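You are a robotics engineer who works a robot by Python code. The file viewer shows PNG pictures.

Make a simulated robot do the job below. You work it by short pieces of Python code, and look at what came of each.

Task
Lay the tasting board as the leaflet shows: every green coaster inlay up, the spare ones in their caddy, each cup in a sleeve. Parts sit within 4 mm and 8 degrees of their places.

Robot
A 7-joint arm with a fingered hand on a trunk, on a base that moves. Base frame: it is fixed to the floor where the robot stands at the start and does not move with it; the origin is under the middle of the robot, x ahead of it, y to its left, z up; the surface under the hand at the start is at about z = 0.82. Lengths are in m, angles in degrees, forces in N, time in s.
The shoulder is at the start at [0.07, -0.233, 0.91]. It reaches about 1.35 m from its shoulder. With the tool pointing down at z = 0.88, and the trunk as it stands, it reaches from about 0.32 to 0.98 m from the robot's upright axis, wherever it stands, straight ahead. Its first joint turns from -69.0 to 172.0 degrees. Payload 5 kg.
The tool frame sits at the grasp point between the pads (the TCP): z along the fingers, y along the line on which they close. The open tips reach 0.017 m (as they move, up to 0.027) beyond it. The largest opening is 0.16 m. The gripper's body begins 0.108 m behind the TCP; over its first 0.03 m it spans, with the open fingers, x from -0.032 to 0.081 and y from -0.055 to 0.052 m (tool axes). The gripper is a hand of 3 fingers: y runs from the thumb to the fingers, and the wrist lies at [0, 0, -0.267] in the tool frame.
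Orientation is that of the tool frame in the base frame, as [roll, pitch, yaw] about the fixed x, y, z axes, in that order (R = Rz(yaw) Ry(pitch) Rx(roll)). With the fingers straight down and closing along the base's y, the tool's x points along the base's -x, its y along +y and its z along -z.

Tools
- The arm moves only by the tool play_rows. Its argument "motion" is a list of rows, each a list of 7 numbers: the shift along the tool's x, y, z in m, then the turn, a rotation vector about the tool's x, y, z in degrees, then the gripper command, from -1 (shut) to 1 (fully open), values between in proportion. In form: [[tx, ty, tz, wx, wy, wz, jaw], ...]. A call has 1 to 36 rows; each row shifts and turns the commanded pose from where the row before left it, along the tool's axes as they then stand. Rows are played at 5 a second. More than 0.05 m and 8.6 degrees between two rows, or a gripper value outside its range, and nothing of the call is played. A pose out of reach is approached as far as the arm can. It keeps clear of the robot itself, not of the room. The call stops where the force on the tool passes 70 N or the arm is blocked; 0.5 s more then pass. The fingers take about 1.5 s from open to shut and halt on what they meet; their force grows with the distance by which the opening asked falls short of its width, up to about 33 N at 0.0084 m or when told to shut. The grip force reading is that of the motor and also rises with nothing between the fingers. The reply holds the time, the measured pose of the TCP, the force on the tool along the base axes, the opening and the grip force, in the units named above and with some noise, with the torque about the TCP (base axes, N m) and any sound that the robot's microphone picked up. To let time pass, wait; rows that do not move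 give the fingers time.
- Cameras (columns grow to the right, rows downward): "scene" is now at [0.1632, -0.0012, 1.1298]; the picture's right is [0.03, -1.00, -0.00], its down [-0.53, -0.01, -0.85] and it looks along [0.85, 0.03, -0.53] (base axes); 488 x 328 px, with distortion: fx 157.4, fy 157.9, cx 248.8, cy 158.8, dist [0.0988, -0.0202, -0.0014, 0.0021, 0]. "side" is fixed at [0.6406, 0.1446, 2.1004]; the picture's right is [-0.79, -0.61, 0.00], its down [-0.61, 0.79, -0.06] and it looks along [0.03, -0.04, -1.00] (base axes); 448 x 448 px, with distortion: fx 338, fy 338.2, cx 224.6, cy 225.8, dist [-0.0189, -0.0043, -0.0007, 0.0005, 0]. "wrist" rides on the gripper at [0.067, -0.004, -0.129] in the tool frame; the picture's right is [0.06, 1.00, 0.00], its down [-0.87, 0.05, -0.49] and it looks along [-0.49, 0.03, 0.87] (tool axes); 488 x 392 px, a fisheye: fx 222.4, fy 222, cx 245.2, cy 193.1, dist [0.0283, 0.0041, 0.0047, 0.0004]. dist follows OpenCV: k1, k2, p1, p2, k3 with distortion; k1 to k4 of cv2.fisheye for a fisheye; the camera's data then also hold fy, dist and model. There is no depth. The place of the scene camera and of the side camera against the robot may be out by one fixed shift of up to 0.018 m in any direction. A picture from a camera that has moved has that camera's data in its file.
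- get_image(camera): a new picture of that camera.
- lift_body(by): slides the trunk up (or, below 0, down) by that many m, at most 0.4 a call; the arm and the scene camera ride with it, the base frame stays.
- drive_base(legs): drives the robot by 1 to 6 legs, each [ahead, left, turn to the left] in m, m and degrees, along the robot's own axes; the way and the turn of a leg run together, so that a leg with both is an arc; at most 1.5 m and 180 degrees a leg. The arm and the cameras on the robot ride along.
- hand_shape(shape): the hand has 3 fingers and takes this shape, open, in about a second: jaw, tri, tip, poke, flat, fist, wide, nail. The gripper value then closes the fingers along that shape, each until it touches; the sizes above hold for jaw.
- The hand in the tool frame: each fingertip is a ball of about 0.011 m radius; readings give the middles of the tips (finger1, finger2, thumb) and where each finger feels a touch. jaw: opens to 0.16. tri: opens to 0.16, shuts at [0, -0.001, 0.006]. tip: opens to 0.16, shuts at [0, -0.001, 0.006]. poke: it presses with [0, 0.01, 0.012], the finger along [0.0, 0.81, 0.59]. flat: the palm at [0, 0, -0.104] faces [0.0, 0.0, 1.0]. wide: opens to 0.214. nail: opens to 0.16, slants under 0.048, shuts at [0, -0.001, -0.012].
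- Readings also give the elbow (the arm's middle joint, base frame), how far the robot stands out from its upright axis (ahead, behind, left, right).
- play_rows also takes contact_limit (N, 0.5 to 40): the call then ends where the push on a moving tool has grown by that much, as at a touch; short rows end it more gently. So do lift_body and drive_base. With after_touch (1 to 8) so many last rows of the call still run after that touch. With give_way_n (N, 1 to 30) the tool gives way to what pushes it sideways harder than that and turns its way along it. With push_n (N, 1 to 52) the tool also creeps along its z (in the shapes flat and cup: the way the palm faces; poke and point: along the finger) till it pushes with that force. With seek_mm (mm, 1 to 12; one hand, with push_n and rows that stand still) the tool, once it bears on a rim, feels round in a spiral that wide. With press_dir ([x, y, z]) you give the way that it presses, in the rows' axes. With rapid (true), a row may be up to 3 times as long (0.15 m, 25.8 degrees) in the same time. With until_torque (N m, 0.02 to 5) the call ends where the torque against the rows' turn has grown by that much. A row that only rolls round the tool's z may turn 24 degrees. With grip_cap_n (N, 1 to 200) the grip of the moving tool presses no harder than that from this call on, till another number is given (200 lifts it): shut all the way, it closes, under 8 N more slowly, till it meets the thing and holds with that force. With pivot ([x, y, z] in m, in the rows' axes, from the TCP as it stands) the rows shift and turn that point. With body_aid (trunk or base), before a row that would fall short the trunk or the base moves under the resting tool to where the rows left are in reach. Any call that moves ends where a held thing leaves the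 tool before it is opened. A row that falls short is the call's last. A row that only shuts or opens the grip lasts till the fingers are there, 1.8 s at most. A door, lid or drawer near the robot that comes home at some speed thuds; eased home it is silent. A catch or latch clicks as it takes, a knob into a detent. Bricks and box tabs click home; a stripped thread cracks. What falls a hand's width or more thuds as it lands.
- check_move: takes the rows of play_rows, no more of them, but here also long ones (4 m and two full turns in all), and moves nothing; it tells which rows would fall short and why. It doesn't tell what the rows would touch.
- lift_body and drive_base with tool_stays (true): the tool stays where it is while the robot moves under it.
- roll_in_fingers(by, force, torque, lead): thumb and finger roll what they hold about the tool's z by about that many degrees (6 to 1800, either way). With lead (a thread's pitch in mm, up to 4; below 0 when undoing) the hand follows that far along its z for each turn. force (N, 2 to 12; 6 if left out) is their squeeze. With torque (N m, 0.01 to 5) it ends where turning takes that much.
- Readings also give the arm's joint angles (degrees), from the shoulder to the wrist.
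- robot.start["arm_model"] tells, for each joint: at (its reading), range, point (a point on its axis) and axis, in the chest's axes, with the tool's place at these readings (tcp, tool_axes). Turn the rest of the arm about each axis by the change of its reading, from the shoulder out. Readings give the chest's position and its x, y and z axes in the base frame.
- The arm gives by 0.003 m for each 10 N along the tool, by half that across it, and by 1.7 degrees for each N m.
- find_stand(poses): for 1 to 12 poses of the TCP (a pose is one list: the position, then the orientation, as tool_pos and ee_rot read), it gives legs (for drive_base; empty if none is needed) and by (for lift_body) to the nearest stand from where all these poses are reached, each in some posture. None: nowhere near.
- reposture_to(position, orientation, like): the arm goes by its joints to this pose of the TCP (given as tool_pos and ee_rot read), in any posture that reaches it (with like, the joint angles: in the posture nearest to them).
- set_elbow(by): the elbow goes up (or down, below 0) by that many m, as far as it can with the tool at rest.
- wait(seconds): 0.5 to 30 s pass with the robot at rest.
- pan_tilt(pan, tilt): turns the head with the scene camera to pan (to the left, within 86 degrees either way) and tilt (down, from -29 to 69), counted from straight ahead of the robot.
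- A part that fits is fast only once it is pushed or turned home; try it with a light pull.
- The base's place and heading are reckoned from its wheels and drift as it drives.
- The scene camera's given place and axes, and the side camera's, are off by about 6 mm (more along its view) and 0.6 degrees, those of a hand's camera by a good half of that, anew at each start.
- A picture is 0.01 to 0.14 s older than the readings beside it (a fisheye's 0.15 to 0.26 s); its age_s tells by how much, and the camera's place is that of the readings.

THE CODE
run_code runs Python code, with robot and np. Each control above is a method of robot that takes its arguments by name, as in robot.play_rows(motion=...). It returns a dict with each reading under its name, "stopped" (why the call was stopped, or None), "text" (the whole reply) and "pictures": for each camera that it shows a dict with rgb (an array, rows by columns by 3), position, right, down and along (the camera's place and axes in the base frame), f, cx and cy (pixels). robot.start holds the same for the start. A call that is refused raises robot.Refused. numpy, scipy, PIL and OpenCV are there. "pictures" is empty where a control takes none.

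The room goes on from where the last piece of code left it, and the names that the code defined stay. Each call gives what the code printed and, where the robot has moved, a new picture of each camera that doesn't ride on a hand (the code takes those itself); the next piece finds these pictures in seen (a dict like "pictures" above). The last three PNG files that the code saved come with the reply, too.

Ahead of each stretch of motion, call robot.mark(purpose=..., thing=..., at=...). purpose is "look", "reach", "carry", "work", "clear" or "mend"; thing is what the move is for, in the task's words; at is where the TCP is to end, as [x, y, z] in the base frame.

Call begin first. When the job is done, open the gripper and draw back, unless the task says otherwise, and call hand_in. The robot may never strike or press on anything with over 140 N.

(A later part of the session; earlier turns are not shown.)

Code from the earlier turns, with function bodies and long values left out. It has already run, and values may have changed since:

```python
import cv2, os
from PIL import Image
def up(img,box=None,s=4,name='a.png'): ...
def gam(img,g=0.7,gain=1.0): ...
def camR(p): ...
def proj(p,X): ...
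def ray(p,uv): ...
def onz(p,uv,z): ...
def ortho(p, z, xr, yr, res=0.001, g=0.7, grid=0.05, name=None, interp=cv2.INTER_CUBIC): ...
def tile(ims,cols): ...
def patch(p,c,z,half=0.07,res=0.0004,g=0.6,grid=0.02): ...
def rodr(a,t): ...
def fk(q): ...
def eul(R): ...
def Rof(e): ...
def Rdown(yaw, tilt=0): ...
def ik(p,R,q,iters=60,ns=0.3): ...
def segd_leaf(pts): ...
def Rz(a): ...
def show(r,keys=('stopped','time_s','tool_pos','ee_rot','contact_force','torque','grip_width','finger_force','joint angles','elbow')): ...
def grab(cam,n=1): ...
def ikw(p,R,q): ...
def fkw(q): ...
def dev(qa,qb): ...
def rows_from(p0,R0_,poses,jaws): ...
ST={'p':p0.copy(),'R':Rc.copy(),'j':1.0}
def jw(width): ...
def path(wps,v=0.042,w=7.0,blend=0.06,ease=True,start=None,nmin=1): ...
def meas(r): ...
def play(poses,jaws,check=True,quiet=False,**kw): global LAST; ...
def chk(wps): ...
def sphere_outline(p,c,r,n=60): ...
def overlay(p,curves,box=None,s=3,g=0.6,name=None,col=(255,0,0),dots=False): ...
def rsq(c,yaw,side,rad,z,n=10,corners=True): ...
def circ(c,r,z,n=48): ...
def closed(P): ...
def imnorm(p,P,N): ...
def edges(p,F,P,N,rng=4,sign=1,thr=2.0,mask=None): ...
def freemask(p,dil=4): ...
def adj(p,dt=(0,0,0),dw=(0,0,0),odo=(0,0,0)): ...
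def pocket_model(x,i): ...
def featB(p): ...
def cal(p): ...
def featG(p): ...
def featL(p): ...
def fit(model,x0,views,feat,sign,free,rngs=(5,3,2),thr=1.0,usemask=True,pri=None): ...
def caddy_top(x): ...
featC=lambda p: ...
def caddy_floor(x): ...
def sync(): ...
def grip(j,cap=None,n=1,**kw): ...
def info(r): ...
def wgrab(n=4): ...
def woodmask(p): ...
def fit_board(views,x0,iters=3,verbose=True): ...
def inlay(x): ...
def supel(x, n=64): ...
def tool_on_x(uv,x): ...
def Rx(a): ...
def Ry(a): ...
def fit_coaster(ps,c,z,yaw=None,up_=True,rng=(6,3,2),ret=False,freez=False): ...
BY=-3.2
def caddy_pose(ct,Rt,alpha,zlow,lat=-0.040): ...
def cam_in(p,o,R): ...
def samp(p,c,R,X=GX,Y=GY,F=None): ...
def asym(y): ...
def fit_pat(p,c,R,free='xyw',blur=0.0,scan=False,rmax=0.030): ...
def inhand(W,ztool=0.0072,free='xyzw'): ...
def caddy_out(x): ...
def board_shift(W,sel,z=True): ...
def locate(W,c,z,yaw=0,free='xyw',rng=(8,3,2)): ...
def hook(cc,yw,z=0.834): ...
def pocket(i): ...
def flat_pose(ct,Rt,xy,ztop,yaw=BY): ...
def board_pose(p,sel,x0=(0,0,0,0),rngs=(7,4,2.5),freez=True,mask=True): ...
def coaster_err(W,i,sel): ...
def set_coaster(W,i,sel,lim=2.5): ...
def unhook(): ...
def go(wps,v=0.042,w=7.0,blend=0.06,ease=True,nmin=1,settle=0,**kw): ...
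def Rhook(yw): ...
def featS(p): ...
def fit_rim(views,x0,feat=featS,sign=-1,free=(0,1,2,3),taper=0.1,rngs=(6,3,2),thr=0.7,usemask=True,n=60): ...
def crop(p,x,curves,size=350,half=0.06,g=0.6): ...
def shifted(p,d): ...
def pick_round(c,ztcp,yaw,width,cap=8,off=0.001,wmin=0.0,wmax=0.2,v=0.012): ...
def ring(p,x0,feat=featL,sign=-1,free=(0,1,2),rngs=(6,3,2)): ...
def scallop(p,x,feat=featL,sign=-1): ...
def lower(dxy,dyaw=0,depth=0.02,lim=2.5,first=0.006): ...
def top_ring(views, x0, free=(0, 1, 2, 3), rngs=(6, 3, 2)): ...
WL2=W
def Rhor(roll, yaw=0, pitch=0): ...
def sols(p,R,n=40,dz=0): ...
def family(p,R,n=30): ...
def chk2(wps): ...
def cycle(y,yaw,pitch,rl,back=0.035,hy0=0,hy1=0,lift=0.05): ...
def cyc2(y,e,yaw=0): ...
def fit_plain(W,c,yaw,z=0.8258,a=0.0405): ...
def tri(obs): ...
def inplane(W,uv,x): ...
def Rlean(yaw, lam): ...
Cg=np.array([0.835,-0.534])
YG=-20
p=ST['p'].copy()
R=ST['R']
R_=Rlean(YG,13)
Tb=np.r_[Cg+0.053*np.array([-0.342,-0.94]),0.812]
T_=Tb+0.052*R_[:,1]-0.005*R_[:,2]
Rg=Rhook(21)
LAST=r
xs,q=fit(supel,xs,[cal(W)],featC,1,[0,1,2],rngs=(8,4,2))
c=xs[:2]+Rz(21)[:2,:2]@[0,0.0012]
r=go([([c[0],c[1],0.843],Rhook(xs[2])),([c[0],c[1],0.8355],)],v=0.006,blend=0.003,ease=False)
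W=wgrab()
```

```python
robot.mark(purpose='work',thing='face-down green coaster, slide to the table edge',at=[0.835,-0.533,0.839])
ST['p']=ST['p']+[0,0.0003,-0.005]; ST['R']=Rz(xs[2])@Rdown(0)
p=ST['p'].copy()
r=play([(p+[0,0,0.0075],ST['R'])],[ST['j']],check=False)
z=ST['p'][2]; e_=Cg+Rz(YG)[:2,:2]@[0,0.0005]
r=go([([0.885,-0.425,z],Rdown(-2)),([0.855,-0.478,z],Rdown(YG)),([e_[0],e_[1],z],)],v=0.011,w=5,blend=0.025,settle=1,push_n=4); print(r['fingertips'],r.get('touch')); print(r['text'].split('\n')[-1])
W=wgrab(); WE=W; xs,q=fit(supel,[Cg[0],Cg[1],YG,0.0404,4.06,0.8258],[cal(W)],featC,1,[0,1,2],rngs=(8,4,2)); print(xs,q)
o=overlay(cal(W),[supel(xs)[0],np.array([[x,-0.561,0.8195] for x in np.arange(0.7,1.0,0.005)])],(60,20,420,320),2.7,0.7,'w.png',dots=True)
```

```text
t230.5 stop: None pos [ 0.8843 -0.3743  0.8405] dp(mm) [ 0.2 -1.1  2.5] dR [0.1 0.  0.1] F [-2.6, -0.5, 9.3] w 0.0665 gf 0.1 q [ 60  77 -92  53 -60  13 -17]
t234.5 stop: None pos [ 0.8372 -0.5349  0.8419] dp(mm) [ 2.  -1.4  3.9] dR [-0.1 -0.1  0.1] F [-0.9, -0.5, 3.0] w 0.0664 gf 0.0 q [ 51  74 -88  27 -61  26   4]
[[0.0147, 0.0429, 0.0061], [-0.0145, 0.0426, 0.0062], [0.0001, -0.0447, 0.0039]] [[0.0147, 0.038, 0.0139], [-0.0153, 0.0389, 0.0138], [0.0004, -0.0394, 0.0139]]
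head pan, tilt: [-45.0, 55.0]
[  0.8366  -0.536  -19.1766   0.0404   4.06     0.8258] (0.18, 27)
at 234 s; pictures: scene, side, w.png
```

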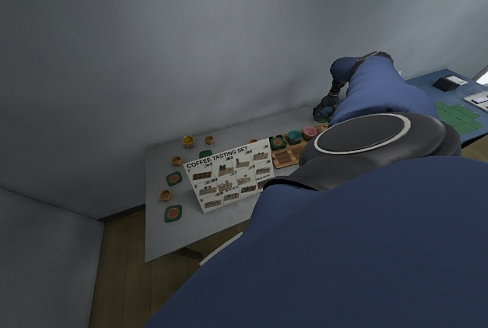

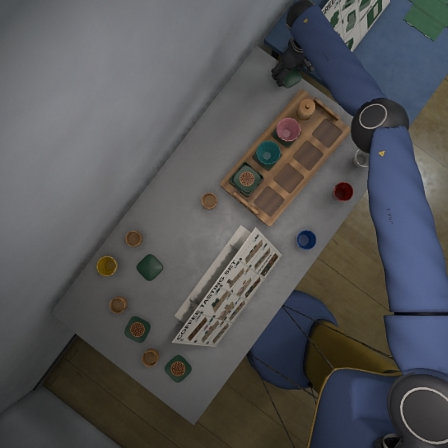

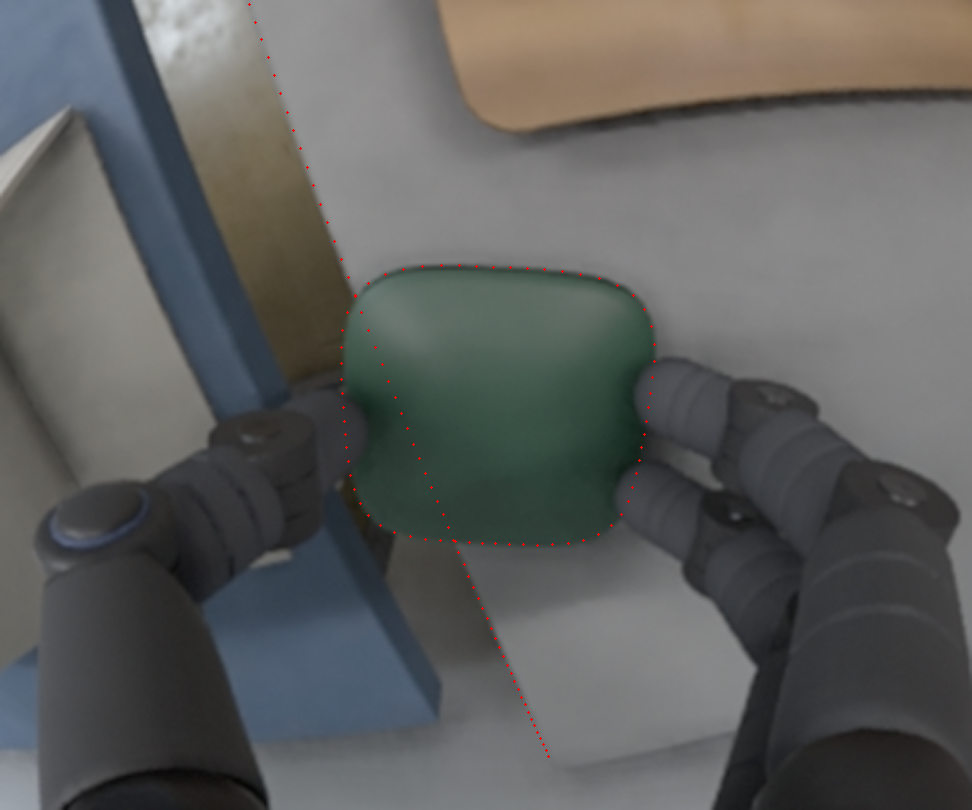

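```python
TH=0.0063; LW=0.083; RT=0.011; RF=0.0095
def slantT(w): return 32-23/0.078*w
def pose_from_thumb(fr,B,lam,w):
    C,yaw,zt=fr; U=Rz(yaw)@[0,1,0]; R=Rlean(yaw,lam)
    return np.r_[C,zt]+B[0]*U+[0,0,B[1]]-R@np.array([0,-(w/2+0.0113),0.005]),R
def fing_clear(B,lam,w,Fu,th):
    D=w+0.021; l=np.radians(lam); t=np.radians(th)
    Fc=np.array(B)+D*np.array([np.cos(l),np.sin(l)]); a=np.radians(11+lam-slantT(w)-4); nail=Fc+0.0128*np.array([np.sin(a),-np.cos(a)])
    ax=np.array([-np.cos(t),np.sin(t)]); n=np.array([np.sin(t),np.cos(t)])
    def dist(P):
        d=P-[Fu,0]; s,h=d@ax,d@n; return min(np.hypot(max(0.002-s,0),max(h-TH,0)),P[1])
    return round(1e3*min(dist(Fc)-RF,dist(nail)),1)
def lift_plan(fr,lam0=15,over=0.010):
    out=[]
    #      th  lam   w     foot slide, rho (None: edge on the link)
    tab=[(0,lam0,0.076,0.003,None),(4,lam0,0.076,0.005,None),(10,lam0,0.072,0.0075,None),(17,lam0,0.063,0.009,None),(25,lam0,0.052,0.010,None),(33,lam0,0.042,0.0105,None),(42,lam0-1,0.034,0.0105,None),(51,13,0.028,0.0105,None),(60,12,0.022,0.0105,0.079),(68,12,0.017,0.0105,0.074),(74,12,0.0135,0.0105,0.070),(77,12,0.0135,0.0105,0.068)]
    for th,lam,w,sl,rho in tab:
        t=np.radians(th); Fu=LW/2+sl*over/0.0105; ax=np.array([-np.cos(t),np.sin(t)]); n=np.array([np.sin(t),np.cos(t)])
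        if rho is None:
            a=np.radians(min(slantT(w)+lam,90-th)); E=np.array([Fu,0])+LW*ax; B=E-0.003*np.array([-np.sin(a),np.cos(a)])-RT*np.array([np.cos(a),np.sin(a)])
        else: B=np.array([Fu,0])+rho*ax-RT*n
        p,R=pose_from_thumb(fr,B,lam,w); out.append((p,R,jw(w)))
        print(th,'B',np.round(B*1e3,1),'alpha %.0f'%(slantT(w)+lam),'finger clear',fing_clear(B,lam,w,Fu,th),'tcp',p)
    return out
FR=(np.array([0.8368,-0.5355]),-19.2,0.821)
LP=lift_plan(FR)
pre=[pose_from_thumb(FR,B,l,w)+(jw(w),) for B,l,w in [((-0.046,0.022),0,0.0665),((-0.054,0.019),4,0.084),((-0.056,0.004),11,0.086),((-0.056,-0.0075),15,0.086)]]
for (B,l,w) in [((-0.054,0.019),4,0.084),((-0.056,0.004),11,0.086),((-0.056,-0.0075),15,0.086)]: print(fing_clear(B,l,w,LW/2,0))
sync(); print(chk2([(a,b) for a,b,c in pre+LP])['text'])
print(onz(cal(WE),np.array([86.7,60.]),0.782))
```

```text
0 B [-47.4  -7.3] alpha 25 finger clear 2.7 tcp [ 0.8364 -0.5365  0.8313]
4 B [-45.3  -1.5] alpha 25 finger clear 8.0 tcp [ 0.8371 -0.5345  0.8371]
10 B [-41.7   6.9] alpha 26 finger clear 12.2 tcp [ 0.8377 -0.533   0.845 ]
17 B [-37.5  16.4] alpha 28 finger clear 16.7 tcp [ 0.8376 -0.5331  0.8533]
25 B [-32.   26.7] alpha 32 finger clear 18.7 tcp [ 0.8377 -0.5329  0.8622]
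33 B [-25.5  36.5] alpha 35 finger clear 18.8 tcp [ 0.8383 -0.5313  0.8707]
42 B [-17.3  46.6] alpha 36 finger clear 18.3 tcp [ 0.8397 -0.5271  0.8793]
51 B [-7.8 55.5] alpha 37 finger clear 17.1 tcp [ 0.842  -0.5206  0.8871]
60 B [ 2.5 62.9] alpha 38 finger clear 14.1 tcp [ 0.8444 -0.5135  0.8934]
68 B [13.6 64.5] alpha 39 finger clear 10.6 tcp [ 0.8473 -0.5054  0.8945]
74 B [21.6 64.3] alpha 40 finger clear 7.6 tcp [ 0.8494 -0.4994  0.8939]
77 B [25.5 63.8] alpha 40 finger clear 7.7 tcp [ 0.8506 -0.4957  0.8934]
13.5
11.0
6.5
every row is in reach
fingertips at the last pose, as now bent (base frame): [[0.849, -0.448, 0.894], [0.877, -0.458, 0.894], [0.834, -0.535, 0.878]]
[ 0.7014 -0.6442  0.782 ]
at 234 s; pictures: scene, side
```

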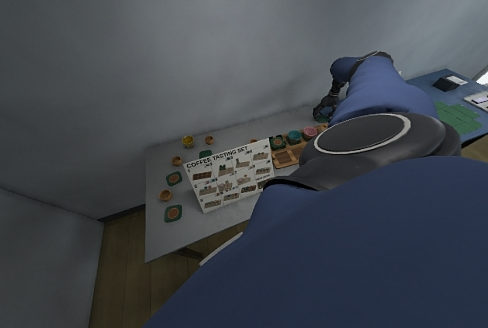

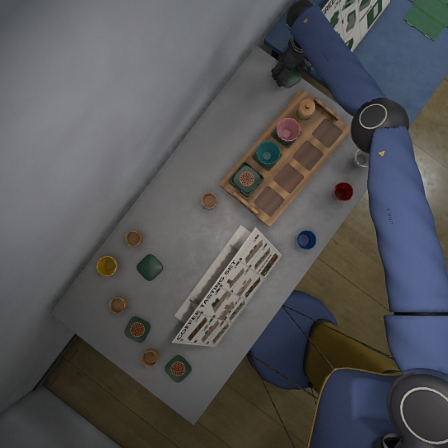

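```python
robot.mark(purpose='reach',thing='face-down green coaster, its overhanging edge',at=list(np.round(pre[-1][0],4)))
sync(); r=play([(ST['p']+[0,0,0.0065],ST['R'])],[ST['j']],check=False); sync()
r=go(pre[1:],v=0.008,w=3.5,blend=0.004,ease=False,settle=1,contact_limit=3); print(r['fingertips'],r.get('touch'))
W=wgrab(); xs,q=fit(supel,[0.8366,-0.536,-19.2,0.0404,4.06,0.8265],[cal(W)],featC,1,[0,1,2],rngs=(8,4,2)); print(xs,q)
pm,Rm=W['tool']; U=Rz(FR[1])@[0,1,0]
for t in r['fingertips']: P=pm+Rm@np.array(t)-np.r_[FR[0],FR[2]]; print('u,z,lat',np.round([P@U*1e3,P[2]*1e3,P@np.cross(U,[0,0,1])*1e3],1))
o=overlay(cal(W),[supel(xs)[0]],(20,20,420,320),2.4,0.7,'w.png',dots=True)
```

```text
t235.8 stop: None pos [ 0.8339 -0.5344  0.8472] dp(mm) [-3.3  0.5 -1.2] dR [-0.3  0.   0.1] F [0.1, -0.6, 0.4] w 0.066 gf 0.0 q [ 50  76 -87  31 -61  24   6]
t237.7 stop: None pos [ 0.8363 -0.5406  0.83  ] dp(mm) [ 1.1 -0.5 -2.4] dR [ 0.5  0.6 -0.3] F [1.0, 0.5, 1.1] w 0.0856 gf 0.1 q [  46   67 -112   11  -35   67   24]
[[0.0155, 0.0531, 0.0066], [-0.0154, 0.0526, 0.0062], [0.0, -0.0547, 0.004]] None
[  0.8363  -0.5371 -19.8751   0.0404   4.06     0.8265] (0.31, 32)
u,z,lat [ 48.1  16.8 -13.9]
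u,z,lat [47.3 16.7 17. ]
u,z,lat [-56.7  -9.3   0.7]
at 238 s; pictures: scene, side, w.png
```

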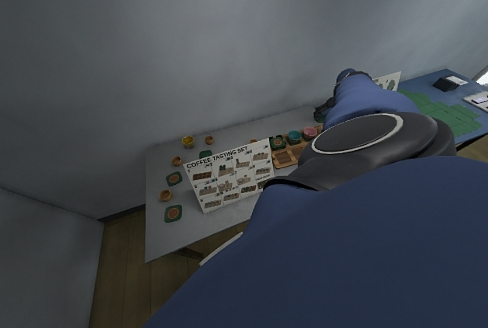

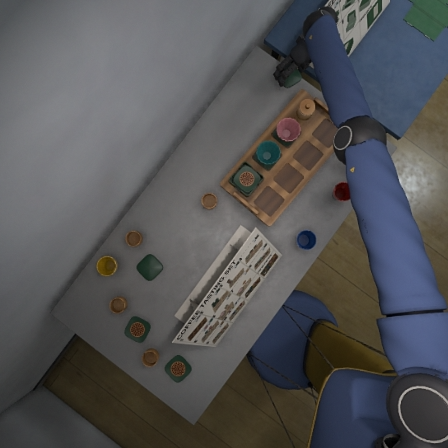

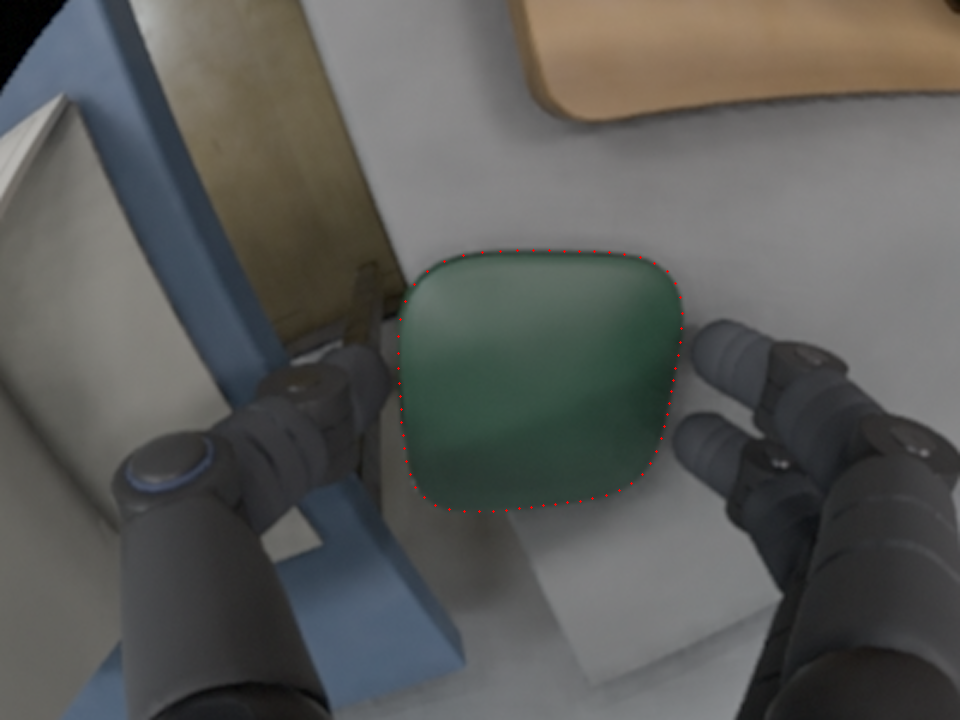

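```python
robot.mark(purpose='work',thing='face-down green coaster, tip it up',at=list(np.round(LP[-1][0],4)))
sync()
seq=[LP[0]]+LP[:9]
r=play([(a,b) for a,b,c in seq],[c for a,b,c in seq]); print(r['fingertips'],r.get('touch'), r['text'].split('\n')[-1])
W=wgrab(); WT1=W
Image.fromarray(gam(cv2.resize(W['f32'],None,fx=2,fy=2,interpolation=cv2.INTER_CUBIC).clip(0,255),0.7)).save('w.png')
```

```text
t240.8 stop: None pos [ 0.8444 -0.5112  0.8948] dp(mm) [-0.   2.3  1.4] dR [-0.2 -0.3  0.2] F [-0.2, 0.5, -0.8] w 0.0215 gf 0.1 q [  68   80 -113   36  -53   43   13]
[[0.0153, 0.0218, 0.0074], [-0.0145, 0.0213, 0.0057], [0.001, -0.0214, 0.0046]] None head pan, tilt: [-45.0, 55.0]
at 241 s; pictures: scene, side, w.png
```

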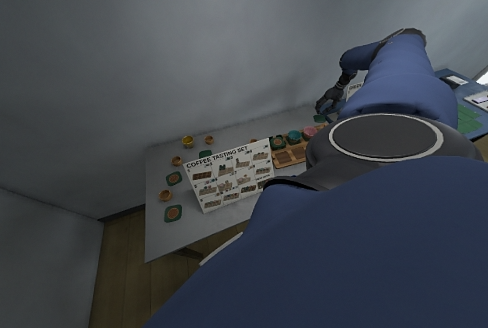

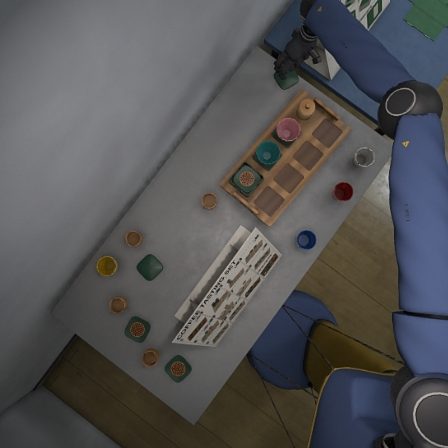

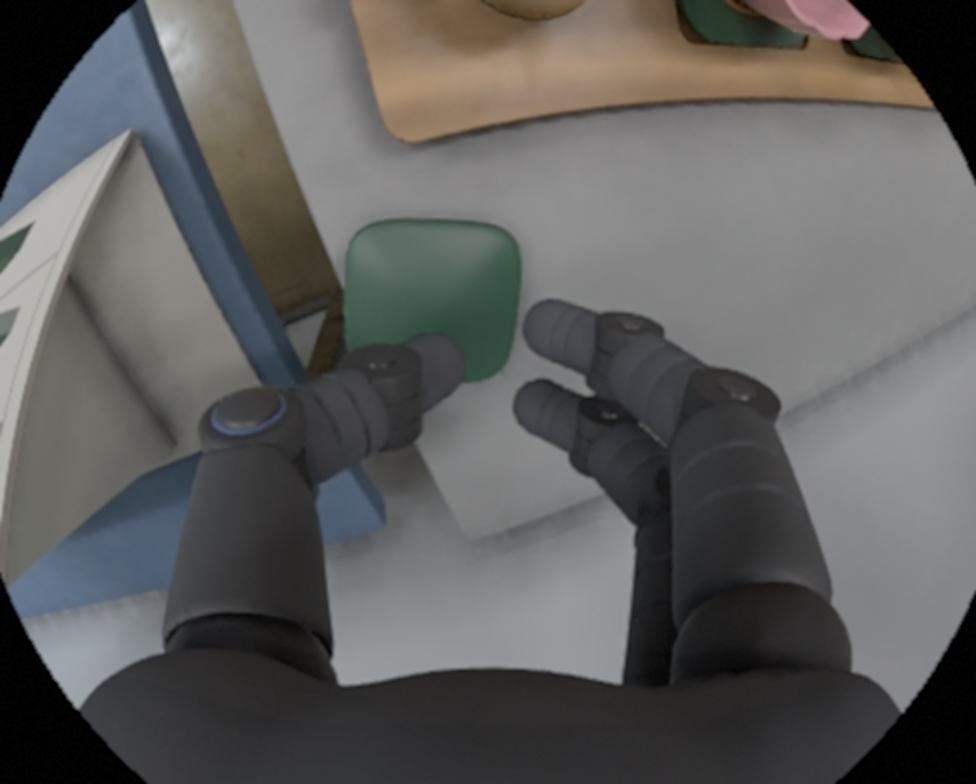

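```python
xs,q=fit(supel,[0.838,-0.532,-19.5,0.0404,4.06,0.8265],[cal(W)],featC,1,[0,1,2],rngs=(8,4,2)); print(xs,q)
d=xs[:2]-np.array([0.8363,-0.5371]); print('moved along u',d@U[:2]*1e3,'lat',d@np.cross(U,[0,0,1])[:2]*1e3)
o=overlay(cal(W),[supel(xs)[0],np.array([[x,-0.561,0.8205] for x in np.arange(0.7,1.0,0.005)])],(120,60,320,260),4,0.7,'w.png',dots=True)
print(robot.start.keys())
```

```text
[  0.8421  -0.5238 -20.7243   0.0404   4.06     0.8265] (0.14, 45)
moved along u 14.487212100196869 lat 1.0784308395659115
dict_keys(['stopped', 'text', 'time_s', 'tool_pos', 'ee_rot', 'contact_force', 'torque', 'grip_width', 'finger_force', 'shape', 'fingertips', 'joint angles', 'elbow', 'trunk travel left (down, up)', 'robot x, y, heading', 'stands out', 'chest position', 'chest axes', 'head pan, tilt', 'pictures', 'arm_model'])
at 241 s; pictures: w.png
```

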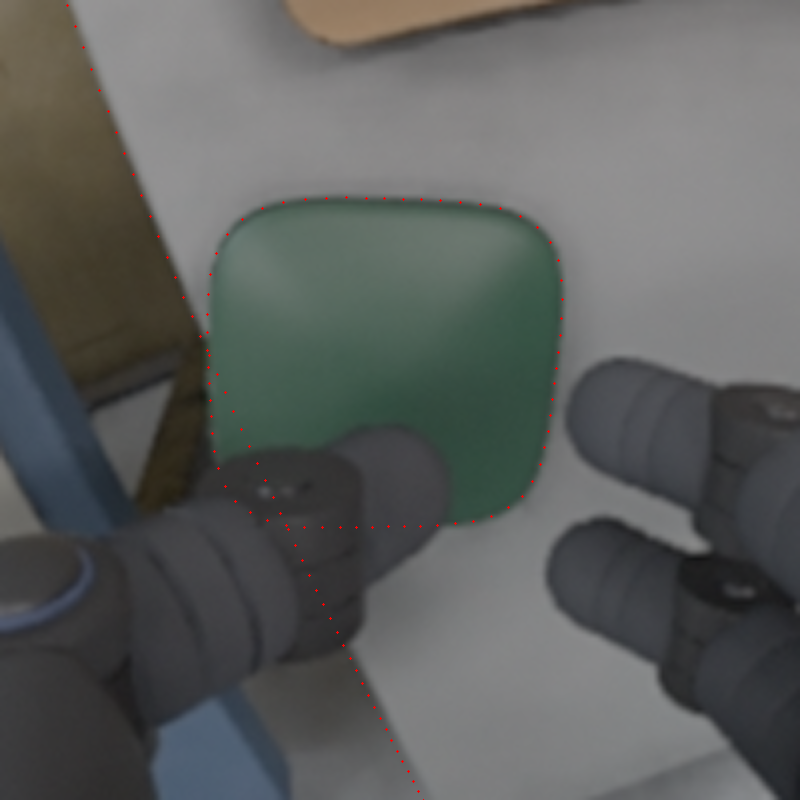

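```python
robot.mark(purpose='mend',thing='face-down green coaster',at=[0.842,-0.524,0.842])
r=robot.hand_shape(shape='poke'); LAST=r; ST['j']=1.0; print(r['text'])
W=wgrab(); WPo=W
Image.fromarray(gam(cv2.resize(W['f32'],None,fx=2,fy=2,interpolation=cv2.INTER_CUBIC).clip(0,255),0.7)).save('w.png')
```

```text
time_s: 242.4
tool_pos: [0.8436, -0.5131, 0.8946]
ee_rot: [168.1, 0.3, 161.0]
contact_force: [-0.3, -1.2, -0.6]
torque: [-0.01, -0.02, 0.0]
grip_width: 0.0
finger_force: 0.1
shape: poke
fingertips: [[0.0145, 0.0256, -0.0183], [-0.0148, 0.0257, -0.0191], [0.0, 0.0296, -0.0157]]
joint angles: [68.1, 80.0, -113.0, 36.1, -52.9, 43.1, 12.6]
elbow: [0.4906, -0.2984, 1.4204]
trunk travel left (down, up): [-0.878, 0.062]
robot x, y, heading: [-0.0033, 0.333, 24.4]
stands out: [0.492, 0.28, 0.28, 1.222]
chest position: [0.0053, 0.321, 1.4868]
chest axes: [[0.9091, 0.4166, -0.0022], [-0.4165, 0.9091, 0.0078], [0.0052, -0.0062, 1.0]]
head pan, tilt: [-45.0, 55.0]
at 242 s; pictures: scene, side, w.png
```

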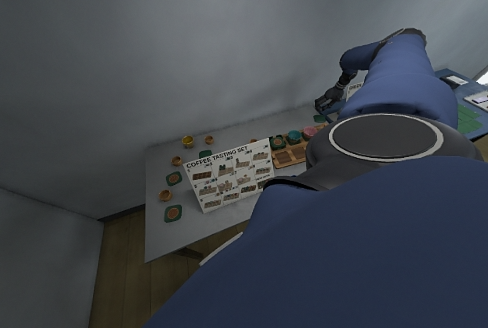

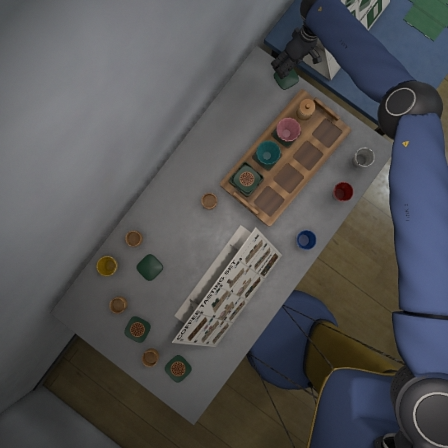

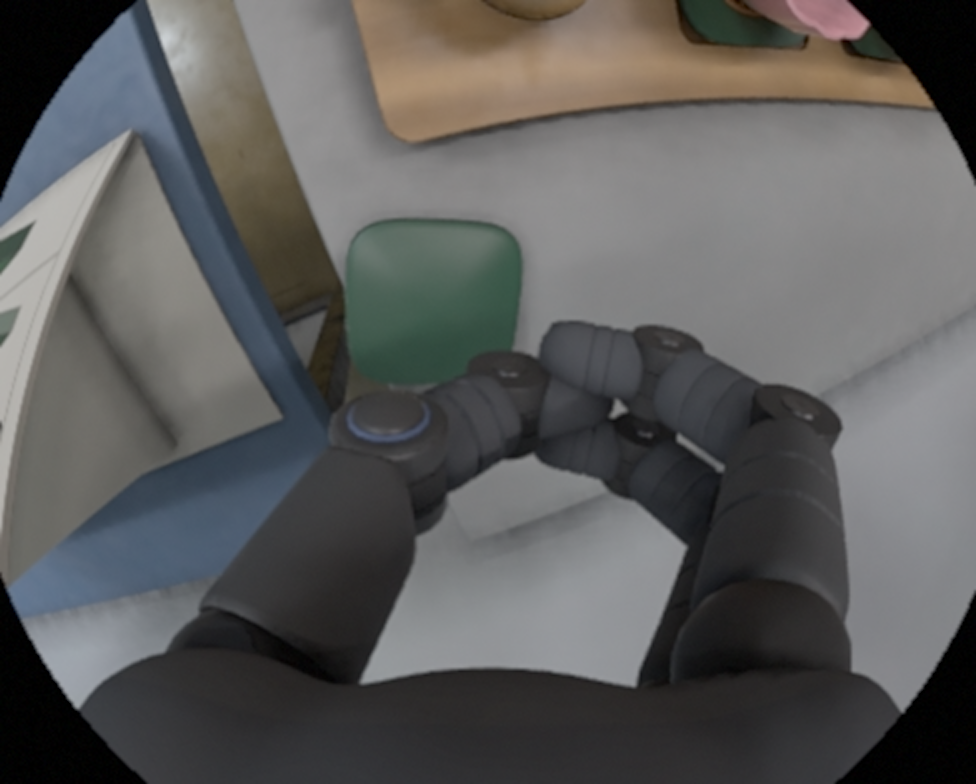

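```python
sync()
r=play([(ST['p']+[0,0,0.0],Rlean(-20,8))],[1.0],check=False); print(r['fingertips'],r.get('touch'),r['shape'])
W=wgrab()
Image.fromarray(gam(cv2.resize(W['f32'],None,fx=2,fy=2,interpolation=cv2.INTER_CUBIC).clip(0,255),0.7)).save('w.png')
```

```text
t243.3 stop: None pos [ 0.8436 -0.5126  0.8949] dp(mm) [0.  0.5 0.3] dR [-0.1 -0.1 -0. ] F [-0.3, 0.6, 0.4] w 0.0 gf 0.1 q [  70   81 -113   39  -55   36   14]
[[0.0149, 0.0248, -0.0202], [-0.0151, 0.0251, -0.0213], [0.0006, 0.03, -0.0181]] None poke
at 243 s; pictures: scene, side, w.png
```

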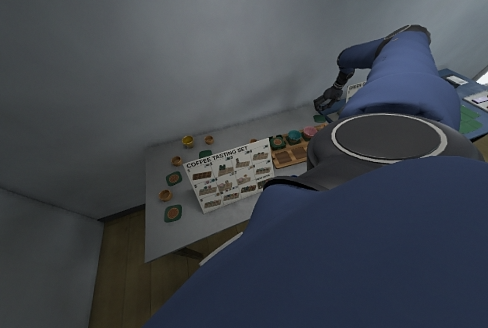

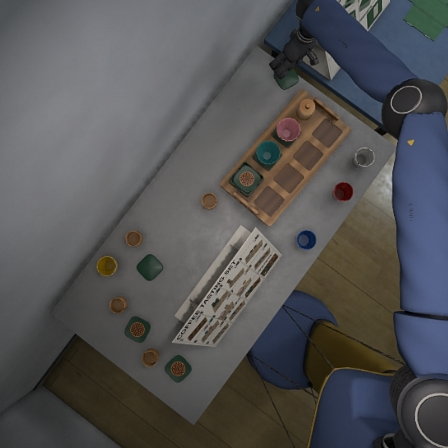

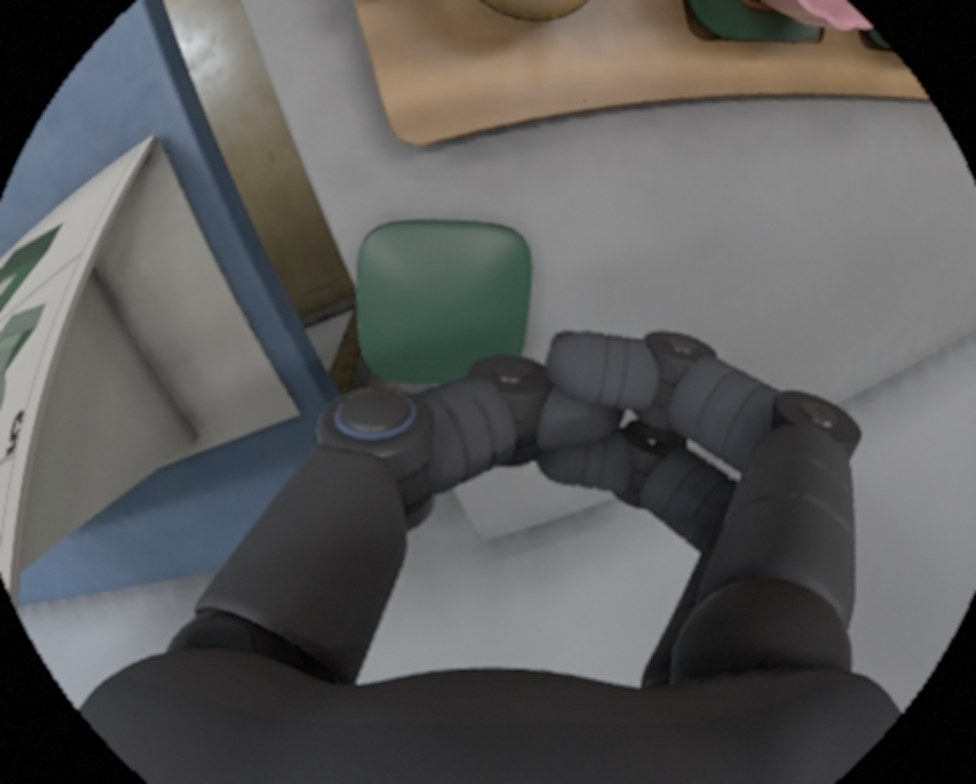

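```python
sync()
r=go([([0.846,-0.505,0.885],Rlean(-20,0))],ease=False,v=0.01,w=4)
r=robot.hand_shape(shape='jaw'); print(r['fingertips'],r['time_s'])
r=robot.hand_shape(shape='poke'); LAST=r; ST['j']=1.0; print(r['fingertips'],r['time_s'],r['text'].split('\n')[-1])
W=wgrab()
Image.fromarray(gam(cv2.resize(W['f32'],None,fx=2,fy=2,interpolation=cv2.INTER_CUBIC).clip(0,255),0.7)).save('w.png')
```

```text
t244.0 stop: None pos [ 0.8469 -0.5034  0.8836] dp(mm) [ 0.9  1.6 -1.4] dR [ 0.   0.1 -0.2] F [0.8, -0.2, 0.1] w 0.0 gf 0.2 q [  72   80 -113   44  -58   25   16]
[[0.0147, 0.0844, 0.0081], [-0.0146, 0.0846, 0.0083], [-0.0001, -0.085, 0.0091]] 244.9
[[0.0152, 0.0249, -0.0188], [-0.0151, 0.025, -0.0191], [0.0007, 0.0304, -0.0166]] 246.5 head pan, tilt: [-45.0, 55.0]
at 247 s; pictures: scene, side, w.png
```

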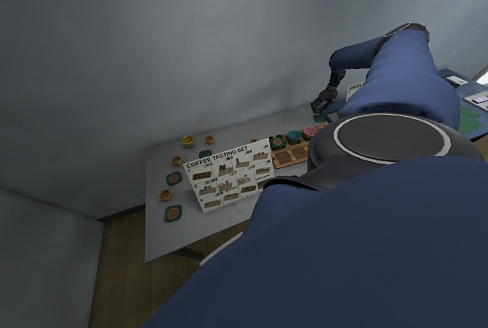

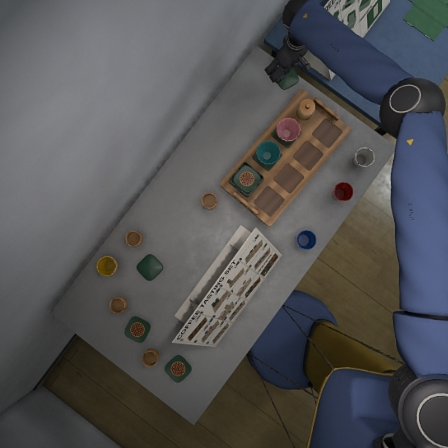

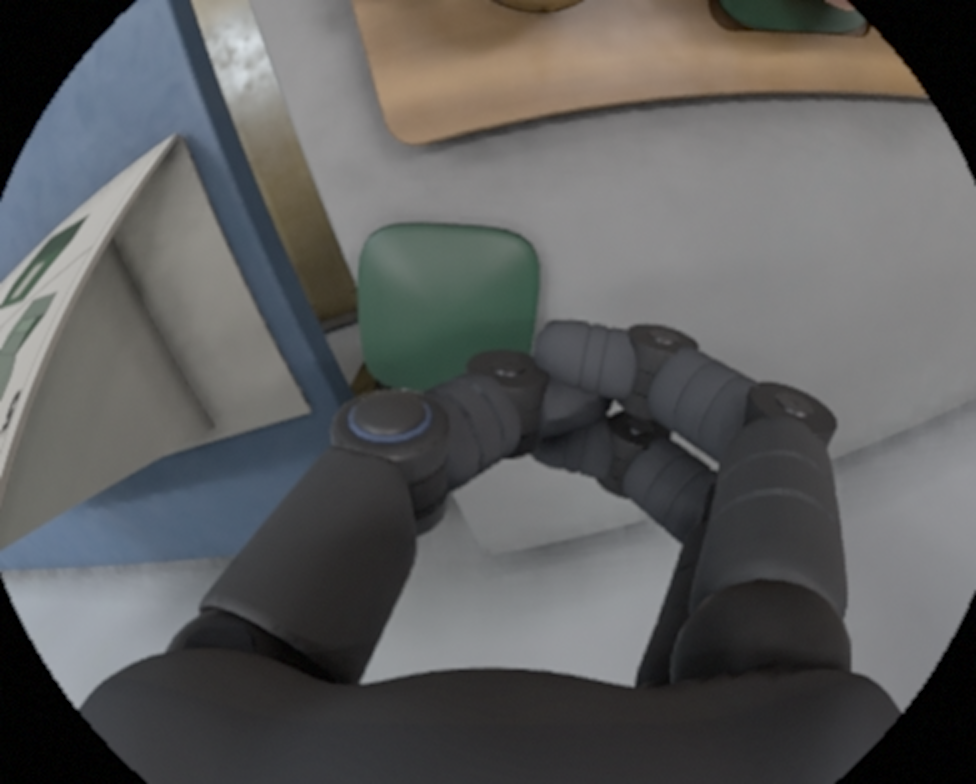

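```python
sync()
r=grip(-1,200,n=1); print(r['fingertips'],r['time_s'],r.get('touch'),r['text'].split('\n')[-1])
W=wgrab()
Image.fromarray(gam(cv2.resize(W['f32'],None,fx=2,fy=2,interpolation=cv2.INTER_CUBIC).clip(0,255),0.7)).save('w.png')
```

```text
t247.2 stop: None pos [ 0.8471 -0.5032  0.8837] dp(mm) [ 0.   0.  -0.1] dR [0. 0. 0.] F [-0.1, -0.7, 0.6] w 0.0002 gf 0.1 q [  72   80 -113   44  -58   25   16]
[[0.0148, 0.0248, -0.0203], [-0.0151, 0.0251, -0.0202], [-0.0002, 0.0295, -0.0183]] 247.2 None head pan, tilt: [-45.0, 55.0]
at 247 s; pictures: scene, side, w.png
```

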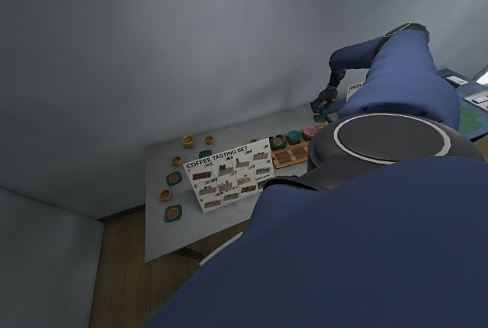

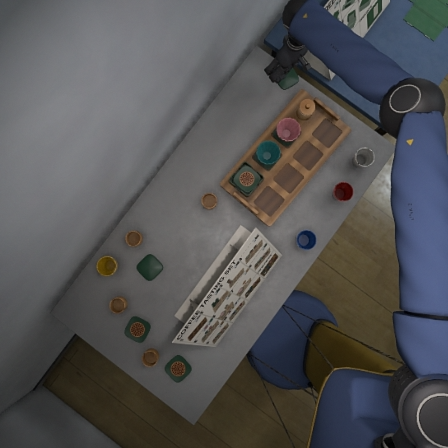

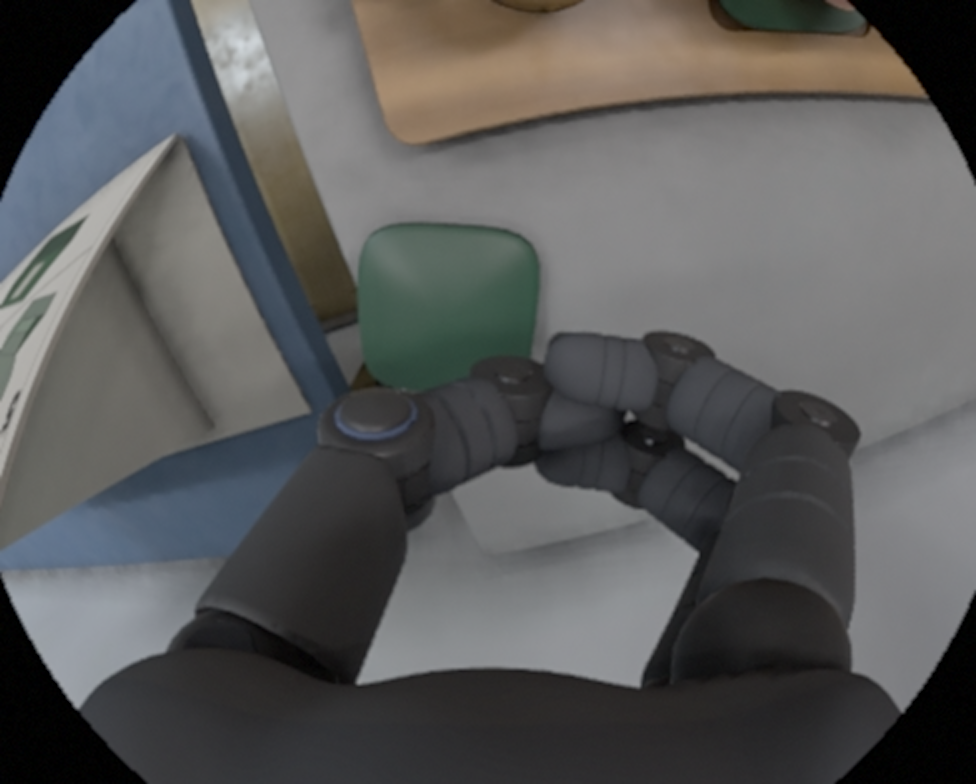

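```python
def hand_pts(w):
    P=[]
    def cap(a,b,r,n=6):
        for t in np.linspace(0,1,n): P.append(np.r_[np.array(a)*(1-t)+np.array(b)*t,r])
    h=w/2; s=np.radians(slantT(w)); k=np.array([0,-(h+0.0113)-0.025*np.sin(s),0.005-0.025*np.cos(s)]); j=np.array([0,-(0.049+0.36*w),-0.052-0.1*w])
    cap([0,-(h+0.0113),0.005],k,0.0135); cap(k,j,0.016); cap(j,[0,-0.038,-0.115],0.018)
    for x in(-0.015,0.015):
        cap([x,h+0.01,0.006],k*[0,-1,1]+[x,0.004,0],0.012); cap(k*[0,-1,1]+[x,0.004,0],j*[0,-1,1]+[x,0,0],0.014); cap(j*[0,-1,1]+[x,0,0],[x,0.038,-0.115],0.015)
    for x in(-0.025,0,0.025):
        for y in(-0.045,-0.015,0.015,0.042): cap([x,y,-0.118],[x,y*0.9,-0.16],0.011,4)
    cap([0,0,-0.17],[0,0,-0.27],0.042,8); cap([0,0,-0.267],[0,0,-0.30],0.05,2)
    for y in(-0.015,0.015): cap([0.04,y,-0.13],[0.07,y,-0.13],0.018,3)
    return np.array(P)
def leaf2_clear(p,R,w):
    H=hand_pts(w); X=p+H[:,:3]@R.T; a=np.array([0.702,0.782]); b=np.array([0.852,1.042]); d=b-a
    t=np.clip(((X[:,[0,2]]-a)@d)/(d@d),0,1); dxz=np.linalg.norm(X[:,[0,2]]-a-t[:,None]*d,axis=1); dy=np.maximum(X[:,1]+0.643,0)
    c=np.hypot(dxz,dy)-H[:,3]-0.002; i=c.argmin(); return round(c[i]*1e3,1),np.round(H[i,:3],3)
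print('last try',leaf2_clear(*pre[-1][:2],0.086))
for yaw in (-40,-45,-50):
  for cx in (0.82,0.835):
    for lam in (26,30):
        U=Rz(yaw)@[0,1,0]; cy=-0.5735+0.0415*U[1]; fr=(np.array([cx,cy]),yaw,0.821); w=0.0335/np.sin(np.radians(lam))-0.021
        p,R=pose_from_thumb(fr,(-0.056,-0.013),lam,w); p2,R2=pose_from_thumb(fr,(-0.045,-0.013),lam,w); p3,R3=pose_from_thumb(fr,(-0.030,0.025),lam,0.03)
        q,err,pts=ikw(p,R,np.array(LAST['joint angles']))
        print(yaw,cx,round(cy,4),lam,'w %.3f'%w,leaf2_clear(p,R,w),leaf2_clear(p2,R2,w)[0],leaf2_clear(p3,R3,0.03)[0],np.round(q).astype(int),round(err,3))
```

```text
last try (np.float64(11.4), array([-0.025, -0.04 , -0.16 ]))
-40 0.82 -0.5417 26 w 0.055 (np.float64(-2.8), array([ 0.   , -0.063, -0.069])) -4.8 8.9 [ 24  76 -85  24 -11  62  57] 0.0
-40 0.82 -0.5417 30 w 0.046 (np.float64(-6.8), array([ 0.   , -0.06 , -0.068])) -3.8 8.9 [ 19  73 -81  17  -2  68  63] 0.0
-40 0.835 -0.5417 26 w 0.055 (np.float64(-12.3), array([-0.025, -0.045, -0.118])) -10.0 -2.0 [ 27  73 -91  18  -4  66  64] 0.0
-40 0.835 -0.5417 30 w 0.046 (np.float64(-10.7), array([-0.025, -0.045, -0.118])) -9.2 -3.9 [ 22  70 -84  12   0  70  66] 0.005
-45 0.82 -0.5442 26 w 0.055 (np.float64(0.8), array([ 0.   , -0.069, -0.058])) 2.2 16.1 [ 19  78 -77  29 -14  57  58] 0.0
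-45 0.82 -0.5442 30 w 0.046 (np.float64(-1.7), array([ 0.   , -0.066, -0.057])) 3.9 15.6 [ 13  77 -72  26  -5  61  64] 0.0
-45 0.835 -0.5442 26 w 0.055 (np.float64(-6.0), array([-0.025, -0.045, -0.118])) -5.6 4.4 [ 24  76 -83  25 -13  60  60] 0.0
-45 0.835 -0.5442 30 w 0.046 (np.float64(-3.2), array([ 0.   , -0.055, -0.08 ])) -9.1 3.8 [ 18  74 -78  20  -4  64  65] 0.0
-50 0.82 -0.5468 26 w 0.055 (np.float64(5.9), array([ 0.   , -0.069, -0.058])) 9.4 21.2 [ 13  80 -71  35 -11  52  65] 0.0
-50 0.82 -0.5468 30 w 0.046 (np.float64(3.6), array([ 0.   , -0.066, -0.057])) 9.8 19.5 [  6  79 -68  33   0  55  73] 0.0
-50 0.835 -0.5468 26 w 0.055 (np.float64(1.6), array([-0.025, -0.045, -0.118])) -0.8 11.2 [ 19  78 -75  30 -16  54  61] 0.0
-50 0.835 -0.5468 30 w 0.046 (np.float64(2.1), array([-0.025, -0.015, -0.118])) -1.5 11.2 [ 12  77 -70  28  -6  57  67] 0.0
at 247 s; pictures: none, as the robot has not moved
```

```python
BC=np.array([0.7635,-0.5161])
def coaster_gap(c,yaw):
    P=supel([c[0],c[1],yaw,0.0415,4.2,0.82])[0][:,:2]; d=(P-BC)@Rz(BY)[:2,:2]
    return round(1e3*np.min(np.hypot(np.maximum(d[:,0],0),np.maximum(-d[:,1],0))),1)
for yaw in (-45,-48,-52):
  for cx in (0.80,0.806,0.812):
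    for lam in (28,):
        U=Rz(yaw)@[0,1,0]; cy=-0.5735+0.0415*U[1]; fr=(np.array([cx,cy]),yaw,0.821); w=0.0335/np.sin(np.radians(lam))-0.021
        p,R=pose_from_thumb(fr,(-0.056,-0.013),lam,w); p2,R2=pose_from_thumb(fr,(-0.045,-0.013),lam,w); p3,R3=pose_from_thumb(fr,(-0.030,0.025),lam,0.03)
        q,err,pts=ikw(p,R,np.array(LAST['joint angles']))
        print(yaw,cx,round(cy,4),lam,'w %.3f'%w,leaf2_clear(p,R,w)[0],leaf2_clear(p2,R2,w)[0],leaf2_clear(p3,R3,0.03)[0],'board gap',coaster_gap(fr[0],yaw),np.round(q).astype(int),round(err,3))
```

```text
-45 0.8 -0.5442 28 w 0.050 5.9 9.2 21.6 board gap 4.2 [  8  80 -71  34  -1  56  68] 0.0
-45 0.806 -0.5442 28 w 0.050 2.8 7.8 19.5 board gap 8.4 [ 10  80 -71  33  -4  57  65] 0.0
-45 0.812 -0.5442 28 w 0.050 0.6 7.3 17.9 board gap 12.8 [ 12  79 -72  31  -7  58  63] 0.0
-48 0.8 -0.5457 28 w 0.050 10.2 12.5 24.5 board gap 5.1 [  5  82 -70  37   2  54  73] 0.0
-48 0.806 -0.5457 28 w 0.050 7.0 10.7 22.1 board gap 9.1 [  7  81 -70  36  -1  54  71] 0.0
-48 0.812 -0.5457 28 w 0.050 4.4 9.7 20.3 board gap 13.2 [  9  80 -70  34  -3  55  69] 0.0
-52 0.8 -0.548 28 w 0.050 16.0 17.1 28.4 board gap 6.2 [  3  83 -70  40   7  50  80] 0.0
-52 0.806 -0.548 28 w 0.050 12.6 14.9 25.8 board gap 9.9 [  4  82 -70  39   4  51  78] 0.0
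-52 0.812 -0.548 28 w 0.050 9.7 13.5 23.8 board gap 13.9 [  5  82 -69  38   1  51  76] 0.0
at 247 s; pictures: none, as the robot has not moved
```

```python
robot.mark(purpose='mend',thing='face-down green coaster, slide to the table edge',at=[0.803,-0.5455,0.842])
r=robot.hand_shape(shape='jaw'); LAST=r; ST['j']=1.0; sync()
c=np.array([0.8421,-0.5238])+Rz(-20.7)[:2,:2]@[0,0.0008]
r=go([([c[0],c[1],0.856],Rdown(-20.7),jw(0.066))],v=0.012,ease=False,settle=2)
W=wgrab(); xs,q=fit(supel,[0.8421,-0.5238,-20.7,0.0404,4.06,0.8265],[cal(W)],featC,1,[0,1,2],rngs=(8,4,2)); print(xs,q)
def press_on(xs,z=0.842):
    sync(); c=xs[:2]+Rz(xs[2])[:2,:2]@[0,0.0008]
    r=go([([c[0],c[1],z+0.006],Rdown(xs[2])),([c[0],c[1],z],)],v=0.006,blend=0.003,ease=False); print(r['fingertips'],r.get('touch')); return r
r=press_on(xs)
Cg=np.array([0.803,-0.5458]); YG=-50; z=ST['p'][2]; e_=Cg+Rz(YG)[:2,:2]@[0,0.0008]
r=go([([0.826,-0.537,z],Rdown(-42)),([e_[0],e_[1],z],Rdown(YG))],v=0.007,w=5,blend=0.012,settle=1,push_n=3); print(r['fingertips'],r.get('touch'))
W=wgrab(); WE=W; xs,q=fit(supel,[Cg[0],Cg[1],YG,0.0404,4.06,0.8265],[cal(W)],featC,1,[0,1,2],rngs=(8,4,2)); print(xs,q)
o=overlay(cal(W),[supel(xs)[0],np.array([[x,-0.561,0.8205] for x in np.arange(0.7,1.0,0.005)])],(60,20,420,320),2.7,0.7,'w.png',dots=True)
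```

```text
t250.0 stop: None pos [ 0.8422 -0.5237  0.8584] dp(mm) [-0.2 -0.6  2.4] dR [0.2 0.2 0.2] F [-1.0, -0.5, 0.6] w 0.0696 gf 3.3 q [  67   77 -113   38  -54   31   17]
[  0.8414  -0.5222 -20.845    0.0404   4.06     0.8265] (0.21, 29)
t251.3 stop: None pos [ 0.8408 -0.5208  0.8423] dp(mm) [-0.9  0.6  0.3] dR [-0.1 -0.2 -0.1] F [-0.2, 0.3, 1.6] w 0.0661 gf 0.0 q [  64   77 -112   38  -51   31   19]
[[0.0149, 0.043, 0.0057], [-0.0159, 0.0438, 0.0061], [0.0, -0.0443, 0.0057]] [None, None, [0.0003, -0.0411, 0.0145]]
t253.7 stop: None pos [ 0.8041 -0.5459  0.8415] dp(mm) [ 0.5 -0.6 -0.5] dR [-0.1 -0.6 -0.1] F [1.2, 1.5, 2.7] w 0.0666 gf 0.1 q [  55   81 -101   41  -51   28   46]
[[0.0148, 0.044, 0.007], [-0.0157, 0.0437, 0.0053], [0.0, -0.0443, 0.0057]] [[0.0154, 0.0384, 0.0138], [-0.0151, 0.039, 0.0147], [0.0002, -0.0396, 0.0128]]
[  0.8032  -0.545  -48.5221   0.0404   4.06     0.8265] (0.23, 29)
at 254 s; pictures: scene, side, w.png
```

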